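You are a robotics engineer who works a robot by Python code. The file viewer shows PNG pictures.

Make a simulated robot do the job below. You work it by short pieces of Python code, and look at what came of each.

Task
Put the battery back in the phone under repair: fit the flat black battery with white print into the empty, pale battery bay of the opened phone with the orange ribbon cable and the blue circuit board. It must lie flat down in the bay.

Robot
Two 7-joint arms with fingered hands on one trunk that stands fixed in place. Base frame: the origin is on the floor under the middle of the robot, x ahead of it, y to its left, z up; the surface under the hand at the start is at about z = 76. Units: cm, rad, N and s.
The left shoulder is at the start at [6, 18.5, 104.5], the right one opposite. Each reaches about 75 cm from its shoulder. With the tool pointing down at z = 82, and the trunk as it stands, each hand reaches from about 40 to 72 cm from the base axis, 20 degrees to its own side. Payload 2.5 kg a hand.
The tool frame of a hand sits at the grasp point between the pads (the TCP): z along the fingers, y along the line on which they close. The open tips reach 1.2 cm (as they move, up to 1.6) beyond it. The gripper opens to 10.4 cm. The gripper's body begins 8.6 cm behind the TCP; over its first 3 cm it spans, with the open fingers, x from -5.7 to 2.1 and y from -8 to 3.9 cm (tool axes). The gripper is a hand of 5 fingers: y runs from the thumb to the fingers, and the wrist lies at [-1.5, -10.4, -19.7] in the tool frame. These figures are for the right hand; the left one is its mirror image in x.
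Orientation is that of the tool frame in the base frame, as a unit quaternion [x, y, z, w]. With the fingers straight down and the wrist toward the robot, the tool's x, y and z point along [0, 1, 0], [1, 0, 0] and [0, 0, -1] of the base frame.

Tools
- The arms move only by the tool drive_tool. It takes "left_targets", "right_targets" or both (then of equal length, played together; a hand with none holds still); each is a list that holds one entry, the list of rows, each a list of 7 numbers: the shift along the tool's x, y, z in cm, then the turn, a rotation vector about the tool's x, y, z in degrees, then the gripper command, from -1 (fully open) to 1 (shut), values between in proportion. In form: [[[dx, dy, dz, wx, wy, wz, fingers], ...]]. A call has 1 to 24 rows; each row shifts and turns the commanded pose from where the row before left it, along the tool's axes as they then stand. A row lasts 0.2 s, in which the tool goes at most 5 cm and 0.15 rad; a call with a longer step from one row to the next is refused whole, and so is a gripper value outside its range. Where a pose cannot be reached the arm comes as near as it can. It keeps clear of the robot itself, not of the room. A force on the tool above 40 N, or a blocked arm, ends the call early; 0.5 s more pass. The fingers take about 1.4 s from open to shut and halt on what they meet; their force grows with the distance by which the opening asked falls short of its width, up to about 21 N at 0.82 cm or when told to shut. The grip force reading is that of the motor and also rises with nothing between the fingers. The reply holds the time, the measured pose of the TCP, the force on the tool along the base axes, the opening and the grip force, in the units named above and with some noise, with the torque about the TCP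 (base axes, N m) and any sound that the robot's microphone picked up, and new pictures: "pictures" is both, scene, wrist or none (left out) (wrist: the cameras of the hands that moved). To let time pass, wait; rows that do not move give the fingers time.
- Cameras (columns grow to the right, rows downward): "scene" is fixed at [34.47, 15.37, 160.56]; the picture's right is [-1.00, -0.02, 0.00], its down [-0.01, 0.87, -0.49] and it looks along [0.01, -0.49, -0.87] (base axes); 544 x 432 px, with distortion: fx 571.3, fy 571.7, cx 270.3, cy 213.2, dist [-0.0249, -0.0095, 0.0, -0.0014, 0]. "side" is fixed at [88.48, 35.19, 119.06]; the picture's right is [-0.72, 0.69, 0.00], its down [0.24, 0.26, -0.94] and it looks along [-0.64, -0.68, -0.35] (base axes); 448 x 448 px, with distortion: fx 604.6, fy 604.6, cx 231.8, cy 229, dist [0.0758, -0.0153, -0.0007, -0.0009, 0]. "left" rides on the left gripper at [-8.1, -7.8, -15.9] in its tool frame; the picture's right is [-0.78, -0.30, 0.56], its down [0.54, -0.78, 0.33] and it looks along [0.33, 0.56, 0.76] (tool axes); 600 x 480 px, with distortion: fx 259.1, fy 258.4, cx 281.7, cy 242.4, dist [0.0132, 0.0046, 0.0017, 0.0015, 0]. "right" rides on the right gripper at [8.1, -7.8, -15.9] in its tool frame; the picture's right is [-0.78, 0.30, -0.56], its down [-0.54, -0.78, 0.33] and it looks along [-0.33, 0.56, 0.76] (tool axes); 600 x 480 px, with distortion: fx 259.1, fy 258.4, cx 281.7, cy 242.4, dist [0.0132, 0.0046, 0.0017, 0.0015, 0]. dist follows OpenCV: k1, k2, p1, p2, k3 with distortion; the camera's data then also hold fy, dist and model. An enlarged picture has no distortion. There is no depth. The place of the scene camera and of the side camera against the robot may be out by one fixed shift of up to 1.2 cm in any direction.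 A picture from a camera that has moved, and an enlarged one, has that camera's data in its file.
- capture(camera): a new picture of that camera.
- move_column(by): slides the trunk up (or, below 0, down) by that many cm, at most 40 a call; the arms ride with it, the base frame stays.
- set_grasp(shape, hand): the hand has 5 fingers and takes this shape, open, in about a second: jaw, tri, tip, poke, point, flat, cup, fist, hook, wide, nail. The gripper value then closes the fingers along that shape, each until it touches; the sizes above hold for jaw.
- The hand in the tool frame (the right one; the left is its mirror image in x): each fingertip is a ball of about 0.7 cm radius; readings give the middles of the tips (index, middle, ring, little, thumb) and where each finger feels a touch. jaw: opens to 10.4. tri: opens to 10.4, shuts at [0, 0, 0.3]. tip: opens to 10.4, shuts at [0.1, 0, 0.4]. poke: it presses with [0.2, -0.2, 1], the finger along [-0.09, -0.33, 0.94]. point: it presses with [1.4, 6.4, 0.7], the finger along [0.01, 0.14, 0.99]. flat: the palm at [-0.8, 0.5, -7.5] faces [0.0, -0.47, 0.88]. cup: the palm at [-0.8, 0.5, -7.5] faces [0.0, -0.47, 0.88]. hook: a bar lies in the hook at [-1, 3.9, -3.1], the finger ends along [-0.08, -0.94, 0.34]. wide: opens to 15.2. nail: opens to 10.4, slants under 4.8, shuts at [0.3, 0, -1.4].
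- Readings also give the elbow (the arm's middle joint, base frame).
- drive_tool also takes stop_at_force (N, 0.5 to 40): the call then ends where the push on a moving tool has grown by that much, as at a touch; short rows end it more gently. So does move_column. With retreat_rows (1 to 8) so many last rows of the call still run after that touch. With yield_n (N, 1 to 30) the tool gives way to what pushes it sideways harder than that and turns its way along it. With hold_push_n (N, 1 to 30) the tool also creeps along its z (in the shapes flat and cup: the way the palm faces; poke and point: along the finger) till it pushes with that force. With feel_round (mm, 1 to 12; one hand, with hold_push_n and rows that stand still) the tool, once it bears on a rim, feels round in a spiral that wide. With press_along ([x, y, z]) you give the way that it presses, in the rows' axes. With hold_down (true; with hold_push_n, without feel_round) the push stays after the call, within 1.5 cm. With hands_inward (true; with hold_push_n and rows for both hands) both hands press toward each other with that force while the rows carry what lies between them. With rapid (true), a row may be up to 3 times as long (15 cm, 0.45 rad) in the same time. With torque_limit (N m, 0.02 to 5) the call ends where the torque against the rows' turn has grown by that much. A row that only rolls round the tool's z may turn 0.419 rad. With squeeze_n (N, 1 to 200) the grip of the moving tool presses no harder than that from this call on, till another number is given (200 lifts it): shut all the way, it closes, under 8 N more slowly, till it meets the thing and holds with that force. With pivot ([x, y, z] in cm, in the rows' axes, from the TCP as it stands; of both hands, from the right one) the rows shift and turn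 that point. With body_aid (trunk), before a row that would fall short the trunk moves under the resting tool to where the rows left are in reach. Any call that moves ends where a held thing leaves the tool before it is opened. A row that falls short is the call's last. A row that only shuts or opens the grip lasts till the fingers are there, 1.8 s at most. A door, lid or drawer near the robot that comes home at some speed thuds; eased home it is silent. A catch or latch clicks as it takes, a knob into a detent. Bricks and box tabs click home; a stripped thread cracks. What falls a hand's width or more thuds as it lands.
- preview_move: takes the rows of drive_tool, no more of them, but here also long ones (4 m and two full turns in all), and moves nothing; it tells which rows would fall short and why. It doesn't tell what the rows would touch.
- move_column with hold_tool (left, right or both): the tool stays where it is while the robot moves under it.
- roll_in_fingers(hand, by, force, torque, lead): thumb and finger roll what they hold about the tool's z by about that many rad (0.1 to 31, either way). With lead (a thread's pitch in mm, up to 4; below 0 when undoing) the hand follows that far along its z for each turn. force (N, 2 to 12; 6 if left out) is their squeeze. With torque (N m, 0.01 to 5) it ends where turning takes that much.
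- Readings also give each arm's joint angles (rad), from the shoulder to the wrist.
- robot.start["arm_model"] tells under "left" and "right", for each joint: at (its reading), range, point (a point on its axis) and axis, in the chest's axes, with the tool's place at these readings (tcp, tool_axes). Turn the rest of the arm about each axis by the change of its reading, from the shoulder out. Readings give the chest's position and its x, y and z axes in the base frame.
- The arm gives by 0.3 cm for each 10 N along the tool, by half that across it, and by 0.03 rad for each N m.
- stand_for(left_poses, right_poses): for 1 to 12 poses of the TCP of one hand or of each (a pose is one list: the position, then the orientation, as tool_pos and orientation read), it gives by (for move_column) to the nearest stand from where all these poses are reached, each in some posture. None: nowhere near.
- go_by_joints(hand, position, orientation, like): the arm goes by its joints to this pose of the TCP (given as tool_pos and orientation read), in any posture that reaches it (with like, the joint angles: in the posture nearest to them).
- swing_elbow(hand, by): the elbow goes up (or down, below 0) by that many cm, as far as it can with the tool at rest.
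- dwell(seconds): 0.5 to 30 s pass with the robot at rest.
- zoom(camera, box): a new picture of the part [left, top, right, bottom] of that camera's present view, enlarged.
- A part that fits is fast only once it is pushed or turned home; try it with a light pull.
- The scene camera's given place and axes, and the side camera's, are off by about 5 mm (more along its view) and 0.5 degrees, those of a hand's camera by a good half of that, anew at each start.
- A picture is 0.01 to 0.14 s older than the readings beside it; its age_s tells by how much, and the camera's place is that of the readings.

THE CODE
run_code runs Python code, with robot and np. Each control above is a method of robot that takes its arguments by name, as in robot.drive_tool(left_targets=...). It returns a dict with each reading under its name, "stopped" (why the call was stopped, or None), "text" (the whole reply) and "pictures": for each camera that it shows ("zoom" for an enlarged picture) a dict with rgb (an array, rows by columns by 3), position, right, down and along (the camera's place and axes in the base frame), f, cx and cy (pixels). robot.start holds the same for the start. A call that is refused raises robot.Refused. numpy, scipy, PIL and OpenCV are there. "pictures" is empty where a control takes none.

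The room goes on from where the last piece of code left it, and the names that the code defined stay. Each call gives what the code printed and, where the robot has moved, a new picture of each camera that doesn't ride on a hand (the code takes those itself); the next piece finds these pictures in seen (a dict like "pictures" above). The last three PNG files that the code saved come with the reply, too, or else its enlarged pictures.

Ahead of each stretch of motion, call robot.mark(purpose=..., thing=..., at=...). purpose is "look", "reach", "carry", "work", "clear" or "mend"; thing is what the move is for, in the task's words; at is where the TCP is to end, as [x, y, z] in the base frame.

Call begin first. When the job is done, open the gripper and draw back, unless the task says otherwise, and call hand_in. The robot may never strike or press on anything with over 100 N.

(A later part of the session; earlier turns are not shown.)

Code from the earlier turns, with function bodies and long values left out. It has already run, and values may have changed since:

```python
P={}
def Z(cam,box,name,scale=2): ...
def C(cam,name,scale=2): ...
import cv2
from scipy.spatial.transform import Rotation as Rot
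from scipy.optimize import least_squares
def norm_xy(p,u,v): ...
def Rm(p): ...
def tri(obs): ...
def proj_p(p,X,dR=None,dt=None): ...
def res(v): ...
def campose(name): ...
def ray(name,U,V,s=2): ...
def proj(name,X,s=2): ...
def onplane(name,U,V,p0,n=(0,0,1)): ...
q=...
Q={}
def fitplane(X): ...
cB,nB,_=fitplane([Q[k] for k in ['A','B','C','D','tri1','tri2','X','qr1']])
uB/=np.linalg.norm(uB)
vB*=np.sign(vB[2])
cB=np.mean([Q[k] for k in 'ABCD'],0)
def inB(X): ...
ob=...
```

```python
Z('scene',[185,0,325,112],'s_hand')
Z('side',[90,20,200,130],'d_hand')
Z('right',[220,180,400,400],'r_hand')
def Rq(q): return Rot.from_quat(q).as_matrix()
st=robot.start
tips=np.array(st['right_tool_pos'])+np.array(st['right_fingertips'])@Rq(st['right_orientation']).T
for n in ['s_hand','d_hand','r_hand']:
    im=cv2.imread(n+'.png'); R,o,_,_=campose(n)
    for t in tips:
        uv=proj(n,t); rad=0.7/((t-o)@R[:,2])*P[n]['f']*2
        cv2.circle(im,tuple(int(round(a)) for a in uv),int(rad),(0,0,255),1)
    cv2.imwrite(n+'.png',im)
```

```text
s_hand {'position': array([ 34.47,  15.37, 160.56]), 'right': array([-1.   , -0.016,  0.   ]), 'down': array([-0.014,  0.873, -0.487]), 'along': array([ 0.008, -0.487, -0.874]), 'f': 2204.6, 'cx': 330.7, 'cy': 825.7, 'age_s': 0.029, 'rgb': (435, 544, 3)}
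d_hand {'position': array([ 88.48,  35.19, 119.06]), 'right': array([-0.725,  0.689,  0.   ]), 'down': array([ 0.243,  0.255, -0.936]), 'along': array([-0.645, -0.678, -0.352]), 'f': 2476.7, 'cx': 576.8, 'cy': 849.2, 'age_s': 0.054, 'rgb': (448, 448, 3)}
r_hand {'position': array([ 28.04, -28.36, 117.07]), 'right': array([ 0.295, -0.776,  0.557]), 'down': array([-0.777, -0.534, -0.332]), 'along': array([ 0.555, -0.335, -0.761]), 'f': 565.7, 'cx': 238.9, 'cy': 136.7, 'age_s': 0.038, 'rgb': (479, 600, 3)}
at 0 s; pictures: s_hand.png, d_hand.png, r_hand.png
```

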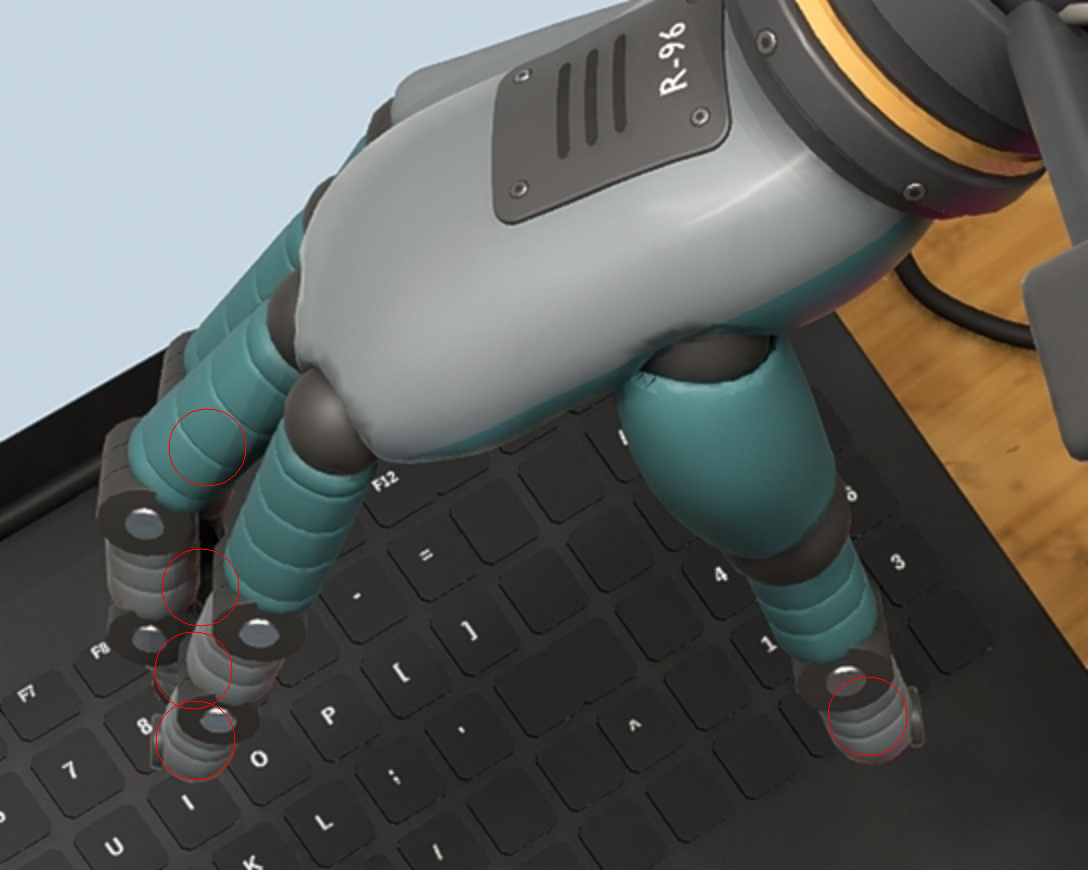

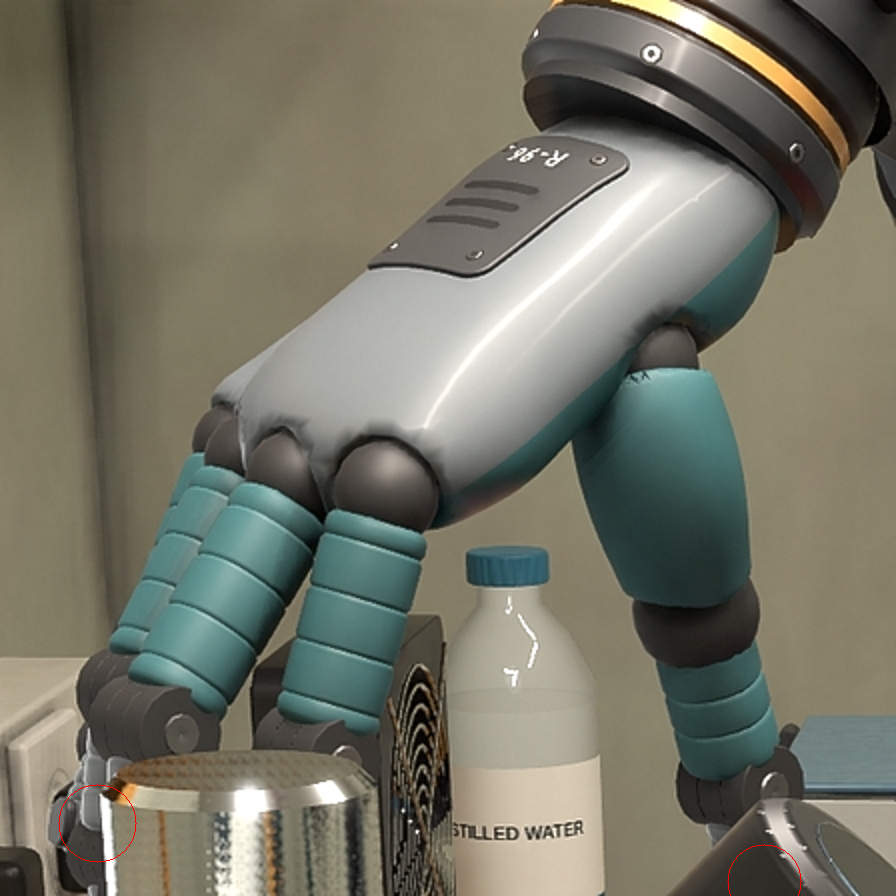

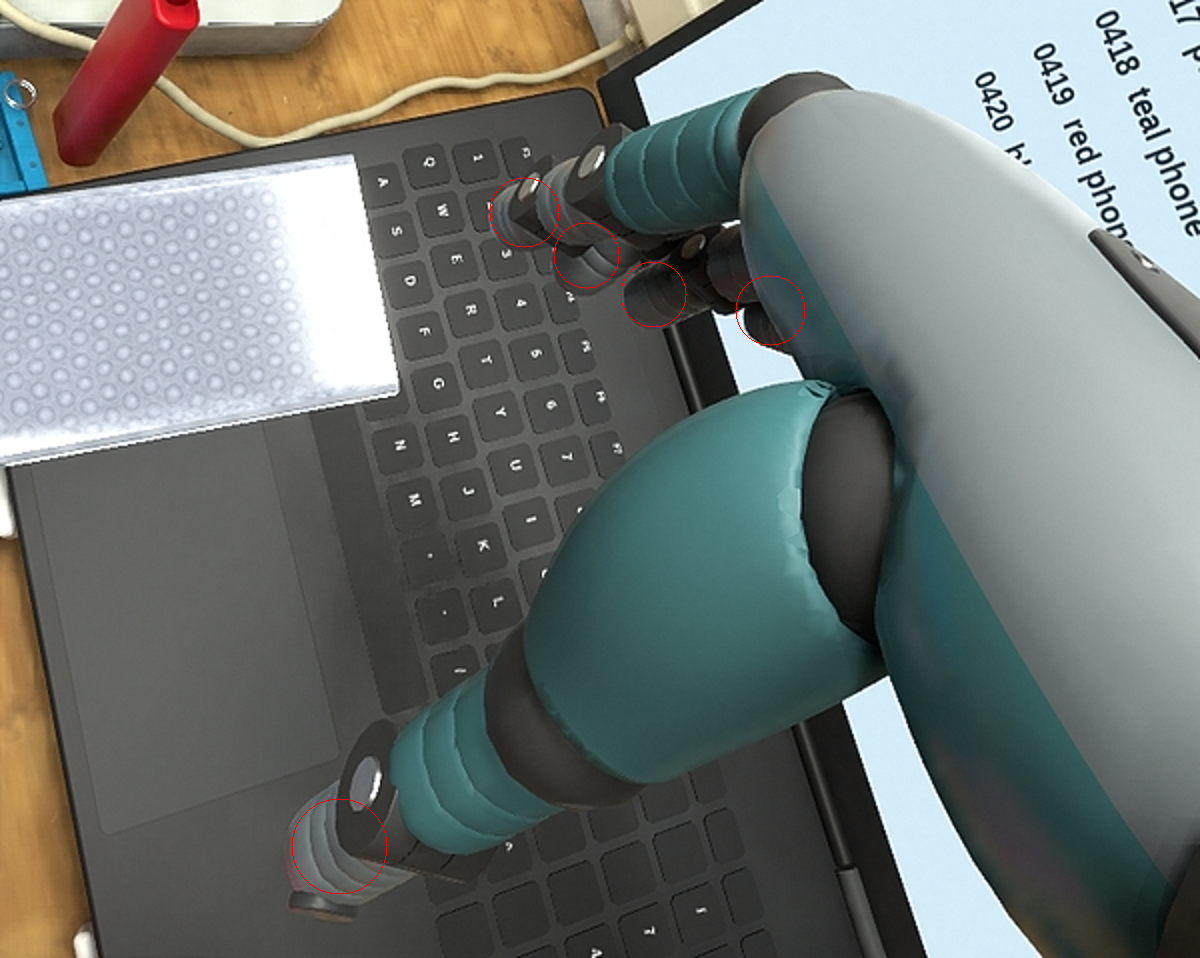

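```python
Z('side',[235,195,335,295],'d_lh')
cP,nP,_=fitplane([Q[k] for k in ['b1','b2','b3','b4']])
nP=fitplane([Q[k] for k in ['f1','f2','f3','f4','dot','arrow']])[1]*0.5+nP*0.5; nP/=np.linalg.norm(nP)
uP=(Q['b1']-Q['b2'])+(Q['b4']-Q['b3']); uP-=nP*(uP@nP); uP/=np.linalg.norm(uP)
vP=np.cross(uP,nP)
print(cP,uP,vP,nP, np.cross(uB,nB)@vB)
def frame(u,n):
    z=-n; y=u; x=np.cross(y,z); return np.array([x,y,z]).T
Rg=frame(uB,nB); Rp=frame(uP,nP)
pg=cB+1.2*vB+0.2*nB; pp=cP+1.2*vP+1.0*nP
def pose(p,R): return list(map(float,p))+list(map(float,Rot.from_matrix(R).as_quat()))
print(robot.stand_for(right_poses=[pose(pg+8*nB,Rg),pose(pg,Rg),pose(pp+5*nP,Rp),pose(pp,Rp)])['text'])
def rows_for(p0,R0,poses,g):
    rows=[];p,R=np.array(p0,float),R0
    for i,(p1,R1) in enumerate(poses):
        gi=g[i] if hasattr(g,'__len__') else g
        rows.append([*map(float,R.T@(p1-p)),*map(float,np.degrees(Rot.from_matrix(R.T@R1).as_rotvec())),float(gi)])
        p,R=p1,R1
    return rows
p0=np.array(st['right_tool_pos']);R0=Rq(st['right_orientation'])
rows=rows_for(p0,R0,[(pg+10*nB,Rg),(pg,Rg),(pg+4*nB+[0,0,2],Rg),(pp+5*nP,Rp),(pp,Rp)],-1)
print(np.array(rows))
print(robot.preview_move(right_targets=[rows])['text'])
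```

```text
d_lh {'position': array([ 88.48,  35.19, 119.06]), 'right': array([-0.725,  0.689,  0.   ]), 'down': array([ 0.243,  0.255, -0.936]), 'along': array([-0.645, -0.678, -0.352]), 'f': 2709.6, 'cx': -14.0, 'cy': 152.3, 'age_s': 0.054, 'rgb': (448, 448, 3)}
[ 40.833 -17.939  76.932] [ 0.948  0.316 -0.03 ] [ 0.317 -0.947  0.053] [0.011 0.06  0.998] 1.0
by: 0.0
[[ 30.983  10.296  16.029 -21.78  -55.295 -39.199  -1.   ]
 [  0.     -0.     10.      0.      0.      0.     -1.   ]
 [ -1.697  -0.001  -5.059   0.      0.      0.     -1.   ]
 [  0.269 -12.685   1.481  14.467  54.458  21.127  -1.   ]
 [ -0.      0.      5.      0.      0.      0.     -1.   ]]
right hand would fall short: row 1, 2, 3, 4 (row 1: joint 1, 2 at its end (1 is at the shoulder); short by 8.5 cm and 0.297 rad; another posture of the arm reaches the last pose; with body_aid the robot looks for a place from which the rows are in reach)
right fingertips at the last pose, as now bent (base frame): [[46.3, -16.6, 77.5], [46.9, -18.2, 77.5], [47.5, -19.8, 78.0], [47.8, -21.1, 80.0], [35.4, -20.9, 78.0]]
at 0 s; pictures: scene, side, d_lh.png
```

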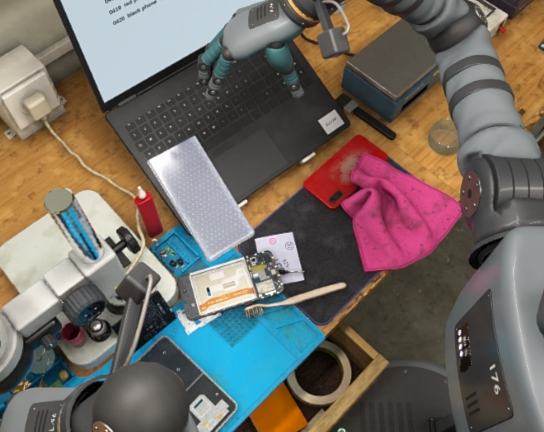

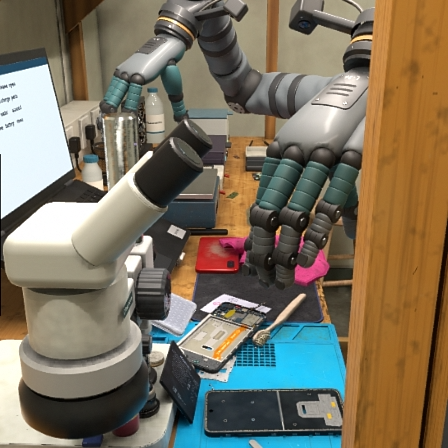

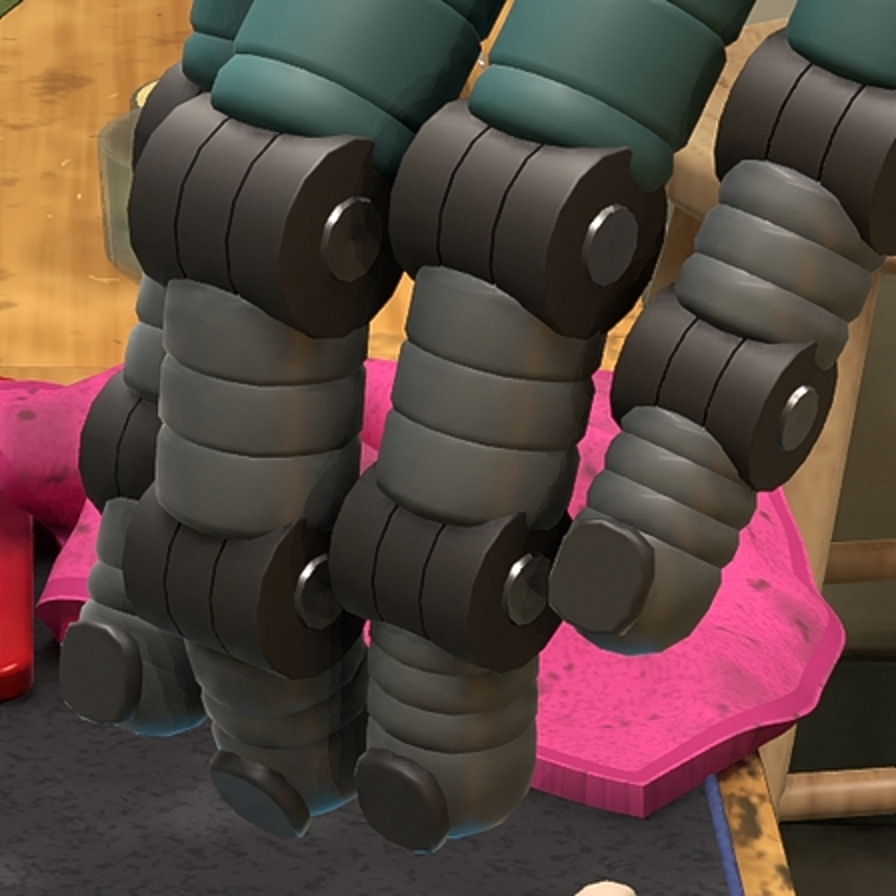

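```python
AM=robot.start['arm_model']
chest0=np.array(st['chest position']); chestR=np.array(st['chest axes']).T
def fk(q,hand='right',dz=0,pts=False):
    m=AM[hand]; T_R=np.eye(3); T_p=np.zeros(3); out=[]
    for i in range(7):
        a=np.array(m['axis'][i]); a/=np.linalg.norm(a); c=np.array(m['point'][i])
        out.append(T_R@c+T_p)
        Ri=Rot.from_rotvec(a*(q[i]-m['at'][i])).as_matrix()
        T_p=T_p+T_R@(c-Ri@c); T_R=T_R@Ri
    p=T_R@np.array(m['tcp'])+T_p; R=T_R@np.array(m['tool_axes']).T
    W=lambda x: chestR@x+chest0+[0,0,dz]
    if pts: return W(p),chestR@R,np.array([W(o) for o in out])
    return W(p),chestR@R
print(fk(st['right_joint angles'],pts=True))
def ik(p,R,q0,hand='right',dz=0,w=0.02):
    rg=np.array(AM[hand]['range'])
    def f(q):
        pp_,RR=fk(q,hand,dz)
        return np.r_[pp_-p,20*Rot.from_matrix(RR.T@R).as_rotvec(),w*(q-q0)]
    s=least_squares(f,np.clip(q0,rg[:,0]+.02,rg[:,1]-.02),bounds=(rg[:,0]+.01,rg[:,1]-.01))
    return s.x,np.linalg.norm(s.fun[:6])
rg=np.array(AM['right']['range'])
rng=np.random.default_rng(0)
for nm,(p,R) in {'pre':(pg+8*nB,Rg),'grasp':(pg,Rg),'place':(pp,Rp)}.items():
    print(nm); sols=[]
    for k in range(25):
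        q,e=ik(p,R,rng.uniform(rg[:,0],rg[:,1]))
        if e<0.05: sols.append(q)
    sols.sort(key=lambda q:(np.sign(q[5]),q[0]))
    for q in sols: print(np.round(q,2),np.round(fk(q,pts=True)[2][3],1),round(np.min(np.minimum(q-rg[:,0],rg[:,1]-q)),2))
```

```text
(array([ 35.544, -36.396, 101.231]), array([[-0.   ,  1.   ,  0.002],
       [ 1.   ,  0.   ,  0.   ],
       [ 0.   ,  0.002, -1.   ]]), array([[  5.96 , -12.49 , 104.451],
       [  5.96 , -18.51 , 104.451],
       [  6.009, -26.589, 103.872],
       [  7.58 , -45.529, 103.882],
       [ 13.592, -44.352, 109.632],
       [ 25.053, -37.908, 120.925],
       [ 28.378, -37.897, 116.543]]))
pre
[ 0.07 -0.39 -0.46  2.11 -0.73 -1.21 -0.97] [ 9.5 -7.4 80. ] 0.01
[ 0.07 -0.39 -0.46  2.11 -0.73 -1.21 -0.96] [ 9.6 -7.4 80. ] 0.01
[ 0.68  0.29 -1.05  2.11 -0.3  -1.71 -0.14] [ 23.3 -24.5  84.6] 0.3
[ 1.06  0.41 -1.42  2.11 -0.02 -1.77  0.26] [ 28.3 -27.5  92.2] 0.24
[ 2.11 -0.02 -2.45  2.11  0.66 -1.36  1.36] [ 30.  -16.7 116.9] 0.12
[ 2.22 -0.17 -2.56  2.11  0.72 -1.23  1.52] [ 28.  -12.8 119.1] 0.01
[ 0.07 -0.39 -0.46  2.11  2.41  1.21  2.17] [ 9.5 -7.4 80. ] 0.01
[ 1.52  0.38 -1.88  2.11 -2.85  1.71 -2.43] [ 31.7 -26.7 102.6] 0.01
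[ 1.71  0.31 -2.06  2.11 -2.73  1.64 -2.24] [ 32.1 -25.  107.1] 0.13
[ 1.8   0.25 -2.15  2.11 -2.67  1.6  -2.14] [ 32.1 -23.6 109.5] 0.19
grasp
[ 0.71  0.5  -1.08  1.96 -0.19 -1.42  0.  ] [ 22.8 -29.8  86.5] 0.55
[ 0.83  0.54 -1.21  1.96 -0.14 -1.44  0.12] [ 24.2 -30.8  88.6] 0.55
[ 1.07  0.59 -1.5   1.96 -0.02 -1.46  0.34] [ 26.8 -31.8  93.3] 0.55
[ 1.51  0.52 -2.01  1.96  0.17 -1.43  0.74] [ 30.2 -30.3 102.1] 0.55
[ 1.85  0.28 -2.43  1.96  0.35 -1.32  1.15] [ 31.7 -24.7 110.2] 0.14
[ 1.94  0.16 -2.56  1.96  0.4  -1.26  1.3 ] [ 31.6 -21.7 112.5] 0.01
[ 0.12 -0.39 -0.17  1.96  2.62  0.98  2.02] [10.8 -7.9 80. ] 0.01
[ 0.15 -0.24 -0.27  1.96  2.63  1.06  2.19] [ 11.8 -11.6  78.9] 0.16
[ 0.52  0.37 -0.84  1.96  2.85  1.37  2.93] [ 19.9 -27.   82.9] 0.01
[ 0.52  0.37 -0.84  1.96  2.85  1.37  2.93] [ 19.9 -27.   82.9] 0.01
[ 1.94  0.16 -2.56  1.96 -2.74  1.27 -1.84] [ 31.6 -21.7 112.5] 0.01
place
[-1.09  2.08  0.72  2.21  0.85 -0.76  1.14] [ 19.4 -41.4 109.8] 0.06
[ 0.27  0.5  -0.11  2.21  0.57 -1.71  0.11] [ 14.1 -31.3  82. ] 0.3
[ 0.28  0.01  0.16  2.21  0.22 -1.91 -0.38] [ 15.3 -19.2  79. ] 0.1
[ 0.33  0.76 -0.3   2.21  0.7  -1.54  0.33] [ 14.3 -36.6  86.1] 0.3
[ 0.33  0.76 -0.31  2.21  0.7  -1.54  0.33] [ 14.3 -36.7  86.2] 0.3
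[ 0.38 -0.34  0.39  2.21 -0.09 -1.93 -0.79] [ 17.2 -10.3  81.2] 0.06
[-0.76  2.56  0.17  2.21 -2.74  0.42 -1.19] [ 23.  -33.2 119.5] 0.01
[ 0.26  0.23  0.04  2.21 -2.75  1.84  2.99] [ 14.5 -24.7  79.5] 0.01
[ 0.91  1.16 -1.08  2.21 -2.28  1.16 -2.42] [ 16.2 -42.6  97.6] 0.3
[ 1.98  1.09 -2.33  2.21 -2.28  0.8  -2.05] [ 19.  -41.8 108.7] 0.23
[ 2.15  0.99 -2.56  2.21 -2.32  0.7  -1.91] [ 20.  -40.5 111.7] 0.01
at 0 s; pictures: none, as the robot has not moved
```

```python
def inP(X): return np.array([(X-cP)@uP,(X-cP)@vP,(X-cP)@nP])
for k,o in {'clamp':[('r_mic',600,195),('s0',262,478)],'bottle_tip':[('r_mic',1057,640),('s0',279,375)],'coltop':[('s0',118,400),('d_mic',360,0)],
 'wrapcorner':[('s_ph',330,232),('r_top',975,100)],'wrapcorner2':[('r0',510,433),('s0',297,322)],'brush_end':[('s0',690,571),('d_ph',896,210)]}.items():
    X,e=tri(o); Q[k]=X; print(k,X,e,'P',inP(X),'B',inB(X))
for U,V in [(652,670),(500,820),(777,548)]:
    print('edge',onplane('s0',U,V,76))
from scipy.spatial.transform import Slerp
def interpR(Ra,Rb,t): return Ra@Rot.from_rotvec(t*Rot.from_matrix(Ra.T@Rb).as_rotvec()).as_matrix()
for name,poses in {
 'via bay':[(pp+12*nP,Rp),(pg+8*nB,Rg),(pg,Rg)],
 'via half':[(np.array([44,-14,90.]),interpR(R0,Rg,0.5)),(pg+8*nB,Rg),(pg,Rg)],
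 'via half2':[(np.array([42,-22,90.]),interpR(R0,Rg,0.3)),(pg+6*nB,Rg),(pg,Rg)],
 'via half3':[(np.array([42,-22,94.]),interpR(R0,Rg,0.8)),(pg+6*nB,Rg),(pg,Rg)],
 }.items():
    poses=poses+[(pg+4*nB,Rg),(pp+4*nP,Rp),(pp,Rp)]
    print(name,robot.preview_move(right_targets=[rows_for(p0,R0,poses,-1)])['text'])
```

```text
clamp [ 51.898 -18.291  92.653] [0.04 0.04] P [ 9.916  4.684 15.795] B [-4.635 14.503  3.017]
bottle_tip [ 52.516 -28.024  89.8  ] [0.017 0.017] P [ 7.51  13.943 12.37 ] B [-10.822  16.072  -4.889]
coltop [ 56.714 -16.579  99.278] [3.924 3.924] P [14.827  4.945 22.564] B [ 0.052 21.2    4.8  ]
wrapcorner [ 43.189 -22.449  76.631] [0.006 0.006] P [ 0.817  5.002 -0.545] B [-13.836  -0.628  -3.007]
wrapcorner2 [ 53.287 -36.62   84.125] [0.12 0.12] P [ 5.692 22.024  6.198] B [-16.122  14.863 -13.673]
brush_end [ 21.513 -21.968  70.851] [1.294 1.294] P [-19.414  -2.639  -6.527] B [-29.355 -13.55    6.773]
edge [ 24.902 -10.688  76.   ]
edge [36.12   0.362 76.   ]
edge [ 14.509 -20.773  76.   ]
via bay right hand would fall short: row 2, 3, 4, 5 (row 2: joint 1, 2 at its end (1 is at the shoulder); short by 5.7 cm and 0.401 rad; another posture of the arm reaches the last pose; with body_aid the robot looks for a place from which the rows are in reach)
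right fingertips at the last pose, as now bent (base frame): [[46.3, -16.6, 77.5], [46.9, -18.2, 77.5], [47.5, -19.8, 78.0], [47.8, -21.1, 80.0], [35.4, -20.8, 78.0]]
via half right hand would fall short: row 2, 3, 4, 5 (row 2: joint 1, 2 at its end (1 is at the shoulder); short by 7.2 cm and 0.436 rad; another posture of the arm reaches the last pose; with body_aid the robot looks for a place from which the rows are in reach)
right fingertips at the last pose, as now bent (base frame): [[46.3, -16.6, 77.5], [46.9, -18.2, 77.5], [47.5, -19.8, 78.0], [47.8, -21.1, 80.0], [35.4, -20.9, 78.0]]
via half2 right hand would fall short: row 2, 3, 4, 5 (row 2: joint 1, 2 at its end (1 is at the shoulder); short by 7.0 cm and 0.367 rad; another posture of the arm reaches the last pose; with body_aid the robot looks for a place from which the rows are in reach)
right fingertips at the last pose, as now bent (base frame): [[46.3, -16.6, 77.5], [46.9, -18.2, 77.5], [47.5, -19.8, 78.0], [47.8, -21.1, 80.0], [35.4, -20.9, 78.0]]
via half3 right hand would fall short: row 1, 2, 3, 4, 5 (row 1: joint 4 at its end (1 is at the shoulder); short by 2.3 cm and 0.14 rad; another posture of the arm reaches the last pose; with body_aid the robot looks for a place from which the rows are in reach)
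right fingertips at the last pose, as now bent (base frame): [[46.3, -16.6, 77.5], [46.9, -18.2, 77.5], [47.5, -19.8, 78.0], [47.8, -21.1, 80.0], [35.4, -20.9, 78.0]]
at 0 s; pictures: scene, side
```

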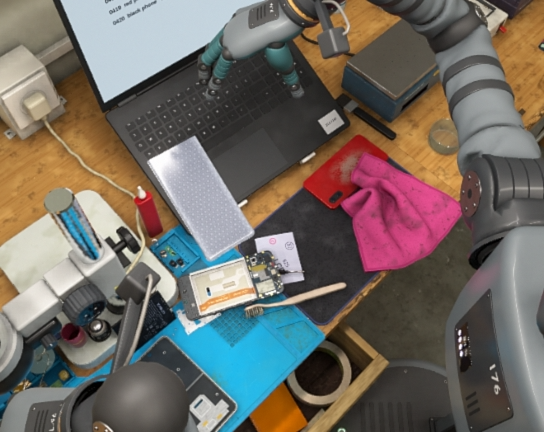

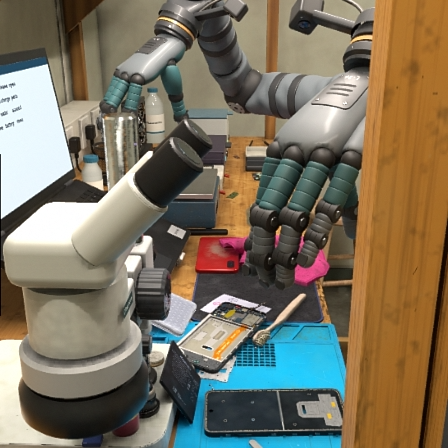

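```python
q0=np.array(st['right_joint angles'])
handpts=np.array([[0.6,5.9,0.3],[-1.1,5.9,.4],[-2.8,6,0],[-4.3,5.7,-1.9],[0,-6,.2],[-1.1,6.5,-3],[-4.5,5,-4],[-4.6,2,-8],[1.2,2.5,-8],[-1.5,2.8,-8.5],[0,-5,-5],[-4,-4,-13],[0,-3,-13]])
hB=np.array([nB[0],nB[1],0]);hB/=np.linalg.norm(hB)
def seg(p,a,b):
    t=np.clip((p-a)@(b-a)/((b-a)@(b-a)),0,1);return np.linalg.norm(p-a-t*(b-a))
colxy=Q['label']-2.6*hB
def obst(p):
    d={}
    d['column']=seg(p,np.array([*colxy[:2],79]),np.array([*colxy[:2],108]))-1.7
    l=np.array([(p-colxy)@uB,(p-colxy)@hB,p[2]])
    lo=np.array([-2.7,-2.7,86.5]);hi=np.array([12,2.7,97.5])
    d['holder']=np.linalg.norm(np.maximum(0,np.maximum(lo-l,l-hi)))
    d['clamp']=np.linalg.norm(p-Q['clamp'])-2.0
    k=p-Q['knobface'];ax=k@hB;rad=np.linalg.norm(k-ax*hB)
    d['focus']=np.hypot(max(0,ax,-3-ax),max(0,rad-3.2))
    d['bottle']=seg(p,Q['bottle_tip'],Q['bottle_tip']-[0,0,14])-1.3
    d['table']=p[2]-77
    d['lcam']=np.linalg.norm(p-[44.6,-1.6,117])-3.5
    d['lhand']=min(seg(p,np.array([46.5,6.5,101]),np.array([44,7,118]))-2,seg(p,np.array([58,8,101]),np.array([44,7,118]))-4)
    return d
def clear(p,R):
    best={}
    for h,r in [(h,1.2) for h in handpts]+[(np.array([8.1,-7.8,-17]),3.0),(np.array([-1.5,-10.4,-19.7]),5),(np.array([-1.5,-6.5,-14.5]),4.5)]:
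        for k,v in obst(p+R@h).items(): best[k]=min(best.get(k,99),round(float(v-r),1))
    return best
print(colxy)
for dn in (6,8,10):
  ppre=pg+dn*nB-0.5*vB
  qpre,e=ik(ppre,Rg,np.array([0.85,0.45,-1.2,2.1,-0.14,-1.6,0.1]));print(dn,ppre,qpre,e)
  for t in np.linspace(0,1,11):
    p,R,J=fk(q0+t*(qpre-q0),pts=True);print(round(t,1),np.round(p,1),np.round(J[3],0),clear(p,R))
```

```text
[ 55.701 -15.348  87.931]
6 [48.457 -7.812 82.629] [ 0.846  0.415 -1.234  2.075 -0.166 -1.674  0.084] 3.4233550015722528e-06
0.0 [ 35.5 -36.4 101.2] [  8. -46. 104.] {'column': 22.0, 'holder': 20.9, 'clamp': 18.8, 'focus': 27.1, 'bottle': 15.0, 'table': 22.6, 'lcam': 25.1, 'lhand': 31.9}
0.1 [ 36.9 -38.1  96.3] [  8. -45. 101.] {'column': 23.0, 'holder': 21.4, 'clamp': 18.5, 'focus': 27.1, 'bottle': 12.5, 'table': 17.5, 'lcam': 24.7, 'lhand': 31.9}
0.2 [ 38.1 -38.5  91.5] [  9. -45.  98.] {'column': 22.1, 'holder': 21.1, 'clamp': 18.3, 'focus': 26.9, 'bottle': 10.8, 'table': 12.4, 'lcam': 24.3, 'lhand': 31.6}
0.3 [ 39.5 -37.6  87.1] [ 11. -43.  95.] {'column': 19.8, 'holder': 19.1, 'clamp': 16.1, 'focus': 24.5, 'bottle': 9.2, 'table': 7.8, 'lcam': 23.9, 'lhand': 30.5}
0.4 [ 40.9 -35.6  83.4] [ 13. -42.  93.] {'column': 17.4, 'holder': 15.8, 'clamp': 13.0, 'focus': 20.5, 'bottle': 6.6, 'table': 3.9, 'lcam': 23.6, 'lhand': 27.5}
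0.5 [ 42.6 -32.7  80.7] [ 15. -40.  91.] {'column': 13.6, 'holder': 12.4, 'clamp': 9.9, 'focus': 17.2, 'bottle': 2.6, 'table': 1.0, 'lcam': 23.3, 'lhand': 24.3}
0.6 [ 44.3 -28.9  78.9] [ 17. -38.  89.] {'column': 9.3, 'holder': 8.4, 'clamp': 7.3, 'focus': 14.3, 'bottle': -0.9, 'table': -0.7, 'lcam': 21.3, 'lhand': 21.3}
0.7 [ 46.  -24.5  78.3] [ 19. -36.  88.] {'column': 4.3, 'holder': 4.6, 'clamp': 4.5, 'focus': 10.4, 'bottle': 0.4, 'table': -1.3, 'lcam': 18.9, 'lhand': 19.1}
0.8 [ 47.5 -19.4  78.8] [ 21. -33.  88.] {'column': -0.3, 'holder': 1.3, 'clamp': 2.6, 'focus': 6.5, 'bottle': 7.0, 'table': -0.6, 'lcam': 17.3, 'lhand': 16.3}
0.9 [ 48.4 -13.8  80.3] [ 24. -31.  88.] {'column': 0.7, 'holder': 1.1, 'clamp': 6.4, 'focus': 2.9, 'bottle': 11.6, 'table': 1.1, 'lcam': 17.1, 'lhand': 13.5}
1.0 [48.5 -7.8 82.6] [ 25. -28.  88.] {'column': 7.8, 'holder': 5.2, 'clamp': 11.0, 'focus': 3.8, 'bottle': 15.5, 'table': 3.8, 'lcam': 18.5, 'lhand': 11.0}
8 [47.3   -6.572 83.688] [ 0.86   0.365 -1.243  2.102 -0.173 -1.752  0.072] 6.245625885849507e-06
0.0 [ 35.5 -36.4 101.2] [  8. -46. 104.] {'column': 22.0, 'holder': 20.9, 'clamp': 18.8, 'focus': 27.1, 'bottle': 15.0, 'table': 22.6, 'lcam': 25.1, 'lhand': 31.9}
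0.1 [ 36.7 -38.   96.2] [  8. -45. 101.] {'column': 23.0, 'holder': 21.4, 'clamp': 18.5, 'focus': 27.1, 'bottle': 12.5, 'table': 17.3, 'lcam': 24.7, 'lhand': 31.9}
0.2 [ 37.9 -38.3  91.3] [ 10. -44.  98.] {'column': 22.1, 'holder': 21.0, 'clamp': 18.3, 'focus': 26.8, 'bottle': 10.8, 'table': 12.1, 'lcam': 24.3, 'lhand': 31.6}
0.3 [ 39.1 -37.2  86.9] [ 11. -43.  95.] {'column': 19.7, 'holder': 19.0, 'clamp': 15.8, 'focus': 24.3, 'bottle': 9.1, 'table': 7.4, 'lcam': 23.8, 'lhand': 30.3}
0.4 [ 40.5 -35.1  83.2] [ 13. -42.  93.] {'column': 17.2, 'holder': 15.8, 'clamp': 12.6, 'focus': 20.3, 'bottle': 6.2, 'table': 3.5, 'lcam': 23.3, 'lhand': 27.1}
0.5 [ 42.1 -31.9  80.6] [ 15. -40.  91.] {'column': 13.2, 'holder': 12.0, 'clamp': 9.5, 'focus': 17.2, 'bottle': 2.2, 'table': 0.8, 'lcam': 23.0, 'lhand': 23.8}
0.6 [ 43.8 -27.9  79. ] [ 17. -38.  89.] {'column': 9.0, 'holder': 8.0, 'clamp': 6.7, 'focus': 13.8, 'bottle': -0.0, 'table': -0.8, 'lcam': 20.6, 'lhand': 20.7}
0.7 [ 45.4 -23.3  78.6] [ 20. -35.  88.] {'column': 3.6, 'holder': 4.1, 'clamp': 4.0, 'focus': 9.8, 'bottle': 1.7, 'table': -1.1, 'lcam': 18.0, 'lhand': 18.4}
0.8 [ 46.7 -18.1  79.3] [ 22. -32.  88.] {'column': 0.3, 'holder': 0.7, 'clamp': 3.0, 'focus': 6.2, 'bottle': 8.2, 'table': -0.2, 'lcam': 16.5, 'lhand': 15.4}
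0.9 [ 47.5 -12.5  81.1] [ 24. -29.  88.] {'column': 2.3, 'holder': 1.8, 'clamp': 7.4, 'focus': 2.6, 'bottle': 13.1, 'table': 1.9, 'lcam': 16.5, 'lhand': 12.6}
1.0 [47.3 -6.6 83.7] [ 26. -26.  88.] {'column': 9.3, 'holder': 6.8, 'clamp': 11.5, 'focus': 5.1, 'bottle': 17.2, 'table': 4.8, 'lcam': 18.2, 'lhand': 9.3}
10 [46.143 -5.331 84.747] [ 0.876  0.31  -1.253  2.123 -0.18  -1.829  0.06 ] 9.143097918045627e-06
0.0 [ 35.5 -36.4 101.2] [  8. -46. 104.] {'column': 22.0, 'holder': 20.9, 'clamp': 18.8, 'focus': 27.1, 'bottle': 15.0, 'table': 22.6, 'lcam': 25.1, 'lhand': 31.9}
0.1 [ 36.6 -38.   96. ] [  8. -45. 101.] {'column': 23.0, 'holder': 21.4, 'clamp': 18.5, 'focus': 27.1, 'bottle': 12.5, 'table': 17.1, 'lcam': 24.7, 'lhand': 31.9}
0.2 [ 37.7 -38.1  91. ] [ 10. -44.  97.] {'column': 22.1, 'holder': 21.0, 'clamp': 18.2, 'focus': 26.7, 'bottle': 10.8, 'table': 11.8, 'lcam': 24.3, 'lhand': 31.6}
0.3 [ 38.8 -36.9  86.6] [ 11. -43.  95.] {'column': 19.7, 'holder': 18.9, 'clamp': 15.5, 'focus': 24.2, 'bottle': 9.0, 'table': 7.0, 'lcam': 23.7, 'lhand': 30.0}
0.4 [ 40.2 -34.5  83. ] [ 13. -41.  92.] {'column': 16.9, 'holder': 15.6, 'clamp': 12.3, 'focus': 20.2, 'bottle': 5.9, 'table': 3.2, 'lcam': 23.1, 'lhand': 26.7}
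0.5 [ 41.7 -31.1  80.4] [ 16. -39.  90.] {'column': 12.8, 'holder': 11.7, 'clamp': 9.2, 'focus': 17.1, 'bottle': 1.9, 'table': 0.5, 'lcam': 22.6, 'lhand': 23.2}
0.6 [ 43.3 -26.9  79.1] [ 18. -37.  89.] {'column': 8.4, 'holder': 7.6, 'clamp': 6.2, 'focus': 13.4, 'bottle': -0.1, 'table': -0.9, 'lcam': 19.8, 'lhand': 20.0}
0.7 [ 44.8 -22.1  78.9] [ 20. -34.  88.] {'column': 3.0, 'holder': 3.7, 'clamp': 3.5, 'focus': 9.3, 'bottle': 3.0, 'table': -0.9, 'lcam': 17.2, 'lhand': 17.7}
0.8 [ 46.  -16.8  79.9] [ 23. -31.  87.] {'column': 0.3, 'holder': 0.2, 'clamp': 3.7, 'focus': 5.8, 'bottle': 9.5, 'table': 0.3, 'lcam': 15.7, 'lhand': 14.6}
0.9 [ 46.6 -11.2  81.9] [ 25. -28.  87.] {'column': 3.9, 'holder': 3.1, 'clamp': 8.2, 'focus': 3.0, 'bottle': 14.7, 'table': 2.6, 'lcam': 16.0, 'lhand': 11.7}
1.0 [46.1 -5.3 84.7] [ 27. -25.  88.] {'column': 10.8, 'holder': 8.5, 'clamp': 12.3, 'focus': 6.3, 'bottle': 18.8, 'table': 5.9, 'lcam': 17.8, 'lhand': 7.9}
at 0 s; pictures: none, as the robot has not moved
```

```python
ppre=pg+5*nB-0.3*vB
out=[]
for W in [(41,-16,92),(42,-13,92),(41,-14,95),(43,-11,92),(40,-20,95),(42,-18,94),(43,-9,90)]:
  for f in (0.4,0.6,0.8):
    RW=interpR(R0,Rg,f); W=np.array(W,float)
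    for like in ([0.8,0.7,-0.8,2.2,0.4,-1.7,0.2],[1.1,0.9,-1.1,2.2,0.5,-1.5,0.5]):
        qW,e=ik(W,RW,np.array(like))
        if e>0.05: continue
        ps=[];mc=(99,'')
        for t in np.linspace(0,1,13):
            p,R,J=fk(q0+t*(qW-q0),pts=True);ps.append(p);c=clear(p,R);k=min(c,key=c.get);mc=min(mc,(c[k],k))
        ps=np.array(ps);L=np.linalg.norm(np.diff(ps,axis=0),axis=1).sum()
        mc2=(99,'')
        for t in np.linspace(0,1,9):
            c=clear(W+t*(ppre-W),interpR(RW,Rg,t));k=min(c,key=c.get);mc2=min(mc2,(c[k],k))
        print(W,f,np.round(qW,2),'margin %.2f'%np.min(np.minimum(qW-rg[:,0],rg[:,1]-qW)),np.round(J[3]),'L/straight %.2f'%(L/np.linalg.norm(W-ps[0])),'zmin %.1f'%ps[:,2].min(),mc,mc2)
```

```text
[ 41. -16.  92.] 0.4 [ 1.16  0.75 -0.86  2.4   0.74 -2.    0.71] margin 0.01 [ 26. -36.  97.] L/straight 1.21 zmin 90.3 (1.6, 'clamp') (1.0, 'focus')
[ 41. -16.  92.] 0.4 [ 1.25  0.8  -0.96  2.4   0.79 -1.94  0.78] margin 0.07 [ 25. -37.  99.] L/straight 1.17 zmin 90.7 (1.5, 'clamp') (1.0, 'focus')
[ 41. -16.  92.] 0.6 [ 1.18  0.74 -0.98  2.47  0.61 -2.    0.56] margin 0.01 [ 26. -36.  98.] L/straight 1.25 zmin 89.7 (1.3, 'clamp') (1.4, 'focus')
[ 41. -16.  92.] 0.6 [ 1.26  0.78 -1.06  2.47  0.65 -1.96  0.62] margin 0.04 [ 26. -36.  99.] L/straight 1.22 zmin 90.0 (1.4, 'clamp') (1.4, 'focus')
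[ 42. -13.  92.] 0.4 [ 1.27  0.65 -1.    2.33  0.73 -2.    0.8 ] margin 0.01 [ 28. -34.  99.] L/straight 1.20 zmin 89.8 (0.8, 'clamp') (1.1, 'focus')
[ 42. -13.  92.] 0.4 [ 1.27  0.65 -1.    2.33  0.73 -2.    0.8 ] margin 0.01 [ 28. -34.  99.] L/straight 1.20 zmin 89.8 (0.8, 'clamp') (1.1, 'focus')
[ 42. -13.  92.] 0.6 [ 1.31  0.64 -1.14  2.39  0.62 -2.    0.66] margin 0.01 [ 28. -33.  99.] L/straight 1.23 zmin 89.3 (0.7, 'clamp') (1.5, 'focus')
[ 42. -13.  92.] 0.6 [ 1.31  0.64 -1.14  2.39  0.62 -2.    0.66] margin 0.01 [ 28. -33.  99.] L/straight 1.23 zmin 89.3 (0.7, 'clamp') (1.5, 'focus')
[ 42. -13.  92.] 0.8 [ 1.31  0.63 -1.24  2.45  0.47 -2.    0.5 ] margin 0.01 [ 28. -33.  99.] L/straight 1.28 zmin 88.5 (0.7, 'clamp') (2.0, 'focus')
[ 42. -13.  92.] 0.8 [ 1.31  0.63 -1.24  2.45  0.47 -2.    0.5 ] margin 0.01 [ 28. -33.  99.] L/straight 1.28 zmin 88.5 (0.7, 'clamp') (2.0, 'focus')
[ 41. -14.  95.] 0.4 [ 1.42  0.71 -1.02  2.34  0.9  -2.    0.84] margin 0.01 [ 27. -35. 102.] L/straight 1.17 zmin 92.5 (1.8, 'clamp') (1.1, 'focus')
[ 41. -14.  95.] 0.4 [ 1.42  0.71 -1.02  2.34  0.9  -2.    0.84] margin 0.01 [ 27. -35. 102.] L/straight 1.17 zmin 92.5 (1.8, 'clamp') (1.1, 'focus')
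[ 41. -14.  95.] 0.6 [ 1.47  0.7  -1.14  2.41  0.8  -2.    0.71] margin 0.01 [ 28. -34. 103.] L/straight 1.20 zmin 91.9 (1.7, 'clamp') (1.4, 'focus')
[ 41. -14.  95.] 0.6 [ 1.47  0.7  -1.14  2.41  0.8  -2.    0.71] margin 0.01 [ 28. -34. 103.] L/straight 1.20 zmin 91.9 (1.7, 'clamp') (1.4, 'focus')
[ 41. -14.  95.] 0.8 [ 1.49  0.69 -1.25  2.49  0.67 -2.    0.56] margin 0.01 [ 28. -34. 103.] L/straight 1.24 zmin 91.3 (1.7, 'clamp') (1.8, 'focus')
[ 41. -14.  95.] 0.8 [ 1.49  0.69 -1.25  2.49  0.67 -2.    0.56] margin 0.01 [ 28. -34. 103.] L/straight 1.24 zmin 91.3 (1.7, 'clamp') (1.8, 'focus')
[ 43. -11.  92.] 0.4 [ 1.3   0.58 -1.05  2.26  0.71 -2.    0.81] margin 0.01 [ 29. -32.  99.] L/straight 1.20 zmin 89.4 (-0.2, 'clamp') (1.1, 'focus')
[ 43. -11.  92.] 0.4 [ 1.3   0.58 -1.05  2.26  0.71 -2.    0.81] margin 0.01 [ 29. -32.  99.] L/straight 1.20 zmin 89.4 (-0.2, 'clamp') (1.1, 'focus')
[ 43. -11.  92.] 0.6 [ 1.34  0.56 -1.18  2.31  0.6  -2.    0.68] margin 0.01 [ 29. -31. 100.] L/straight 1.23 zmin 88.8 (-0.2, 'clamp') (1.6, 'focus')
[ 43. -11.  92.] 0.6 [ 1.34  0.56 -1.18  2.31  0.6  -2.    0.68] margin 0.01 [ 29. -31. 100.] L/straight 1.23 zmin 88.8 (-0.2, 'clamp') (1.6, 'focus')
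[ 43. -11.  92.] 0.8 [ 1.34  0.55 -1.28  2.37  0.46 -2.    0.52] margin 0.01 [ 29. -31. 100.] L/straight 1.27 zmin 88.1 (0.2, 'clamp') (2.2, 'focus')
[ 43. -11.  92.] 0.8 [ 1.34  0.55 -1.28  2.37  0.46 -2.    0.52] margin 0.01 [ 29. -31. 100.] L/straight 1.27 zmin 88.1 (0.2, 'clamp') (2.2, 'focus')
[ 40. -20.  95.] 0.4 [ 1.15  0.88 -0.66  2.43  0.9  -2.    0.61] margin 0.01 [ 23. -38.  98.] L/straight 1.20 zmin 93.3 (3.5, 'clamp') (0.6, 'clamp')
[ 40. -20.  95.] 0.4 [ 1.31  0.98 -0.86  2.43  0.98 -1.88  0.71] margin 0.09 [ 22. -40. 102.] L/straight 1.14 zmin 94.0 (3.5, 'clamp') (0.6, 'clamp')
[ 42. -18.  94.] 0.4 [ 1.14  0.77 -0.73  2.35  0.78 -2.    0.6 ] margin 0.01 [ 25. -36.  97.] L/straight 1.23 zmin 91.8 (1.3, 'clamp') (0.2, 'clamp')
[ 42. -18.  94.] 0.4 [ 1.29  0.87 -0.91  2.35  0.87 -1.89  0.7 ] margin 0.12 [ 24. -38. 100.] L/straight 1.17 zmin 92.5 (1.3, 'clamp') (0.2, 'clamp')
[ 42. -18.  94.] 0.6 [ 1.13  0.76 -0.8   2.43  0.64 -2.    0.42] margin 0.01 [ 25. -36.  97.] L/straight 1.28 zmin 91.2 (1.2, 'clamp') (0.7, 'focus')
[ 42. -18.  94.] 0.6 [ 1.3   0.86 -1.    2.43  0.74 -1.89  0.55] margin 0.08 [ 24. -38. 100.] L/straight 1.21 zmin 92.0 (1.2, 'clamp') (0.7, 'focus')
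[43. -9. 90.] 0.4 [ 1.26  0.51 -1.12  2.23  0.62 -2.    0.85] margin 0.01 [ 30. -30.  98.] L/straight 1.21 zmin 87.5 (0.3, 'clamp') (1.8, 'focus')
[43. -9. 90.] 0.4 [ 1.26  0.51 -1.12  2.23  0.62 -2.    0.85] margin 0.01 [ 30. -30.  98.] L/straight 1.21 zmin 87.5 (0.3, 'clamp') (1.8, 'focus')
[43. -9. 90.] 0.6 [ 1.31  0.49 -1.26  2.28  0.53 -2.    0.73] margin 0.01 [ 30. -30.  99.] L/straight 1.23 zmin 87.0 (0.5, 'clamp') (2.4, 'focus')
[43. -9. 90.] 0.6 [ 1.31  0.49 -1.26  2.28  0.53 -2.    0.73] margin 0.01 [ 30. -30.  99.] L/straight 1.23 zmin 87.0 (0.5, 'clamp') (2.4, 'focus')
[43. -9. 90.] 0.8 [ 1.33  0.48 -1.38  2.33  0.4  -2.    0.58] margin 0.01 [ 30. -29.  99.] L/straight 1.27 zmin 86.3 (0.3, 'clamp') (2.9, 'focus')
[43. -9. 90.] 0.8 [ 1.33  0.48 -1.38  2.33  0.4  -2.    0.58] margin 0.01 [ 30. -29.  99.] L/straight 1.27 zmin 86.3 (0.3, 'clamp') (2.9, 'focus')
at 0 s; pictures: none, as the robot has not moved
```

```python
pl0=np.array(st['left_tool_pos']);Rl0=Rq(st['left_orientation']);ql0=np.array(st['left_joint angles'])
tilt=np.radians(11)
Rpt=Rp@Rot.from_rotvec([0,-tilt,0]).as_matrix()
print(Rpt[:,2],Rg[:,2])
poses=[(pg+8*nB,Rg),(pg,Rg),(pg+4*nB,Rg),(pp+4*nP,Rpt),(pp,Rpt),(pp+10*nP,Rpt)]
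print(robot.preview_move(left_targets=[rows_for(pl0,Rl0,poses,-1)])['text'])
rgl=np.array(AM['left']['range'])
q=ql0
for p,R in poses:
    q,e=ik(p,R,q,'left');J=fk(q,'left',pts=True)[2];print(np.round(q,2),round(e,3),np.round(J[3]),np.round(J[5]),np.min(np.minimum(q-rgl[:,0],rgl[:,1]-q)).round(2))
for dz in (0,8,15):
    print('dz',dz);q=np.array([0.85,0.45,-1.2,2.1,-0.14,-1.6,0.1])
    for p,R in poses:
        q,e=ik(p,R,q,'right',dz);J=fk(q,'right',dz,pts=True)[2];print(np.round(q,2),round(e,3),np.round(J[3]),np.min(np.minimum(q-rg[:,0],rg[:,1]-q)).round(2))
```

```text
[ 0.05 -0.24 -0.97] [ 0.579 -0.62  -0.529]
every row is in reach
left fingertips at the last pose, as now bent (base frame): [[46.9, -17.1, 87.7], [46.5, -15.6, 87.2], [46.0, -13.9, 87.2], [45.2, -12.2, 88.7], [35.6, -20.3, 88.0]]
[ 0.61  0.18 -1.1   2.01 -0.35 -1.53  2.23] 0.0 [22. 22. 83.] [28. -1. 93.] 0.47
[ 0.66  0.02 -1.14  1.61 -0.39 -1.32  2.33] 0.0 [23. 17. 84.] [33. -6. 89.] 0.42
[ 0.63  0.1  -1.12  1.82 -0.37 -1.43  2.28] 0.0 [23. 19. 83.] [30. -4. 91.] 0.51
[ 0.93 -0.37 -1.13  1.44  0.1  -1.89  1.6 ] 0.0 [26.  7. 91.] [ 30. -16. 101.] 0.03
[ 0.86 -0.35 -1.19  1.4   0.07 -1.79  1.64] 0.0 [25.  8. 89.] [ 30. -16.  97.] 0.06
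[ 1.11 -0.39 -1.07  1.46  0.25 -2.    1.61] 0.0 [28.  7. 95.] [ 30. -16. 107.] 0.01
dz 0
[ 0.87  0.37 -1.23  2.11 -0.16 -1.75  0.06] 0.0 [ 26. -27.  88.] 0.25
[ 0.82  0.54 -1.21  1.96 -0.14 -1.44  0.12] 0.0 [ 24. -31.  89.] 0.55
[ 0.84  0.47 -1.22  2.05 -0.15 -1.6   0.09] 0.0 [ 25. -29.  88.] 0.41
[ 0.57  0.77 -0.51  2.3   0.61 -1.74  0.42] 0.0 [ 18. -37.  89.] 0.21
[ 0.45  0.8  -0.54  2.27  0.52 -1.6   0.42] 0.0 [ 16. -37.  88.] 0.24
[ 0.79  0.72 -0.48  2.3   0.76 -1.94  0.43] 0.0 [ 22. -36.  91.] 0.06
dz 8
[ 0.73  0.4  -1.34  1.95 -0.32 -1.57  0.2 ] 0.0 [ 23. -27.  94.] 0.44
[ 0.73  0.51 -1.32  1.77 -0.3  -1.28  0.29] 0.0 [ 23. -30.  95.] 0.73
[ 0.73  0.47 -1.33  1.87 -0.31 -1.42  0.25] 0.0 [ 23. -29.  94.] 0.58
[ 0.58  0.95 -0.89  2.21  0.48 -1.38  0.64] 0.0 [ 16. -40.  99.] 0.3
[ 0.5   0.94 -0.93  2.13  0.38 -1.26  0.66] 0.0 [ 15. -39.  98.] 0.38
[ 0.73  0.94 -0.82  2.29  0.65 -1.55  0.62] 0.0 [ 18. -39. 101.] 0.23
dz 15
[ 0.64  0.37 -1.42  1.75 -0.44 -1.41  0.35] 0.0 [ 22. -27.  99.] 0.6
[ 0.66  0.44 -1.4   1.52 -0.45 -1.14  0.47] 0.0 [ 22. -28. 100.] 0.85
[ 0.65  0.42 -1.41  1.65 -0.44 -1.28  0.41] 0.0 [ 22. -28.  99.] 0.73
[ 0.55  0.94 -1.08  2.06  0.31 -1.17  0.74] 0.0 [ 16. -39. 105.] 0.46
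[ 0.49  0.9  -1.11  1.94  0.22 -1.06  0.77] 0.0 [ 15. -38. 104.] 0.57
[ 0.66  0.97 -1.02  2.19  0.47 -1.33  0.71] 0.0 [ 17. -40. 107.] 0.32
at 0 s; pictures: scene, side
```

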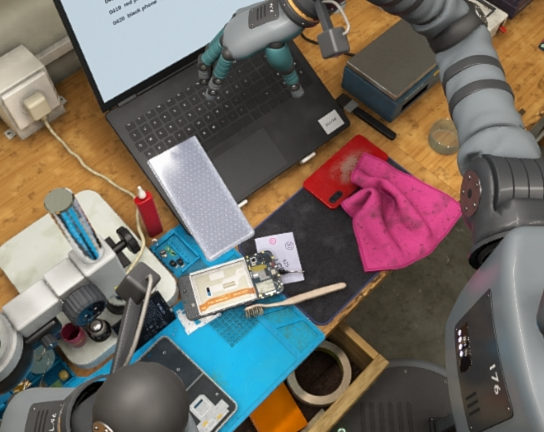

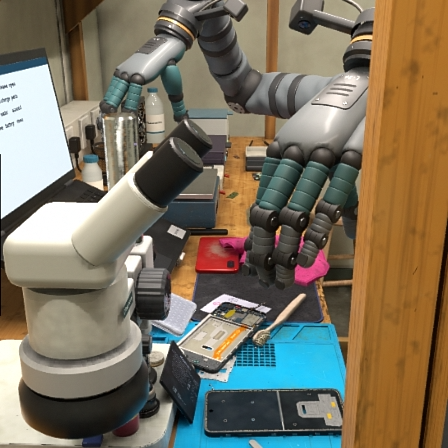

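```python
for pitch in (0,10,20):
    Rg2=Rg@Rot.from_rotvec([0,np.radians(pitch),0]).as_matrix()
    Rp2=Rpt@Rot.from_rotvec([0,np.radians(pitch),0]).as_matrix()
    for yaw in (-5,0,5):
        Ry=Rot.from_rotvec([0,0,np.radians(yaw)]).as_matrix()
        poses=[(pg+7*nB,Rg2),(pg,Rg2),(pg+4*nB,Rg2),(pp+4*nP,Ry@Rp2),(pp,Ry@Rp2),(pp+8*nP,Ry@Rp2)]
        print(pitch,yaw,Rg2[:,2],robot.preview_move(left_targets=[rows_for(pl0,Rl0,poses,-1)])['text'].split('\n')[0])
robot.mark(purpose='reach',thing='the flat black battery with white print',at=[float(a) for a in pg])
r=robot.set_grasp(shape='tip',hand='left'); print(r['text'])
```

```text
0 -5 [ 0.579 -0.62  -0.529] every row is in reach
0 0 [ 0.579 -0.62  -0.529] every row is in reach
0 5 [ 0.579 -0.62  -0.529] every row is in reach
10 -5 [ 0.507 -0.544 -0.669] every row is in reach
10 0 [ 0.507 -0.544 -0.669] left hand would fall short: row 4, 5, 6 (row 4: the arm would meet the robot's body; short by 0.6 cm and 0.035 rad; another posture of the arm reaches the last pose; with body_aid the robot looks for a place from which the rows are in reach)
10 5 [ 0.507 -0.544 -0.669] left hand would fall short: row 4, 5, 6 (row 4: the arm would meet the robot's body; short by 1.3 cm and 0.087 rad; no clear posture reaches the last pose from here; it does with the tool turned by [-0.105, 0.244, -0.017] rad about the base axes; with body_aid the robot looks for a place from which the rows are in reach)
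20 -5 [ 0.42  -0.451 -0.788] left hand would fall short: row 4, 5, 6 (row 4: joint 2 at its end (1 is at the shoulder); short by 2.2 cm and 0.157 rad; no clear posture reaches the last pose from here; it does with the tool turned by [-0.14, -0.227, -0.017] rad about the base axes; with body_aid the robot looks for a place from which the rows are in reach)
20 0 [ 0.42  -0.451 -0.788] left hand would fall short: row 4, 5, 6 (row 4: the arm would meet the robot's body; short by 2.6 cm and 0.175 rad; no clear posture reaches the last pose from here; it does with the tool turned by [-0.244, -0.087, 0.0] rad about the base axes; with body_aid the robot looks for a place from which the rows are in reach)
20 5 [ 0.42  -0.451 -0.788] left hand would fall short: row 4, 5, 6 (row 4: the arm would meet the robot's body; short by 3.0 cm and 0.192 rad; no clear posture reaches the last pose from here; it does with the tool turned by [-0.244, -0.105, 0.0] rad about the base axes; with body_aid the robot looks for a place from which the rows are in reach)
t: 0.9
left_tool_pos: [52.45, 6.53, 100.89]
left_orientation: [0.707, 0.707, 0.0, -0.001]
left_force: [0.0, 0.7, -0.2]
left_moment: [-0.05, -0.02, 0.01]
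left_width: 10.34
left_finger_force: 0.0
left_shape: tip
left_fingertips: [[0.03, 5.83, 0.34], [0.85, -0.24, -4.28], [2.55, -0.77, -4.96], [3.55, -0.97, -5.64], [-0.04, -5.88, 0.23]]
left_joint angles: [1.494, 0.29, -0.805, 1.534, 0.803, -1.939, 0.815]
left_elbow: [32.57, 24.73, 103.91]
right_tool_pos: [36.04, -36.53, 101.18]
right_orientation: [0.707, 0.707, 0.0, -0.001]
right_force: [0.5, -0.4, -0.7]
right_moment: [-0.04, 0.01, 0.0]
right_width: 10.36
right_finger_force: 0.0
right_shape: jaw
right_fingertips: [[0.61, 5.77, 0.28], [-1.1, 5.93, 0.42], [-2.73, 5.86, 0.08], [-4.22, 5.67, -1.83], [-0.04, -5.95, 0.23]]
right_joint angles: [0.086, 1.501, 0.67, 1.995, 1.56, -1.691, 0.384]
right_elbow: [7.42, -45.76, 104.14]
trunk travel left (down, up): [-60.0, 25.0]
chest position: [0.31, -0.18, 104.45]
chest axes: [[1.0, 0.0, -0.0033], [0.0, 1.0, 0.0016], [0.0033, -0.0016, 1.0]]
at 1 s; pictures: scene, side
```

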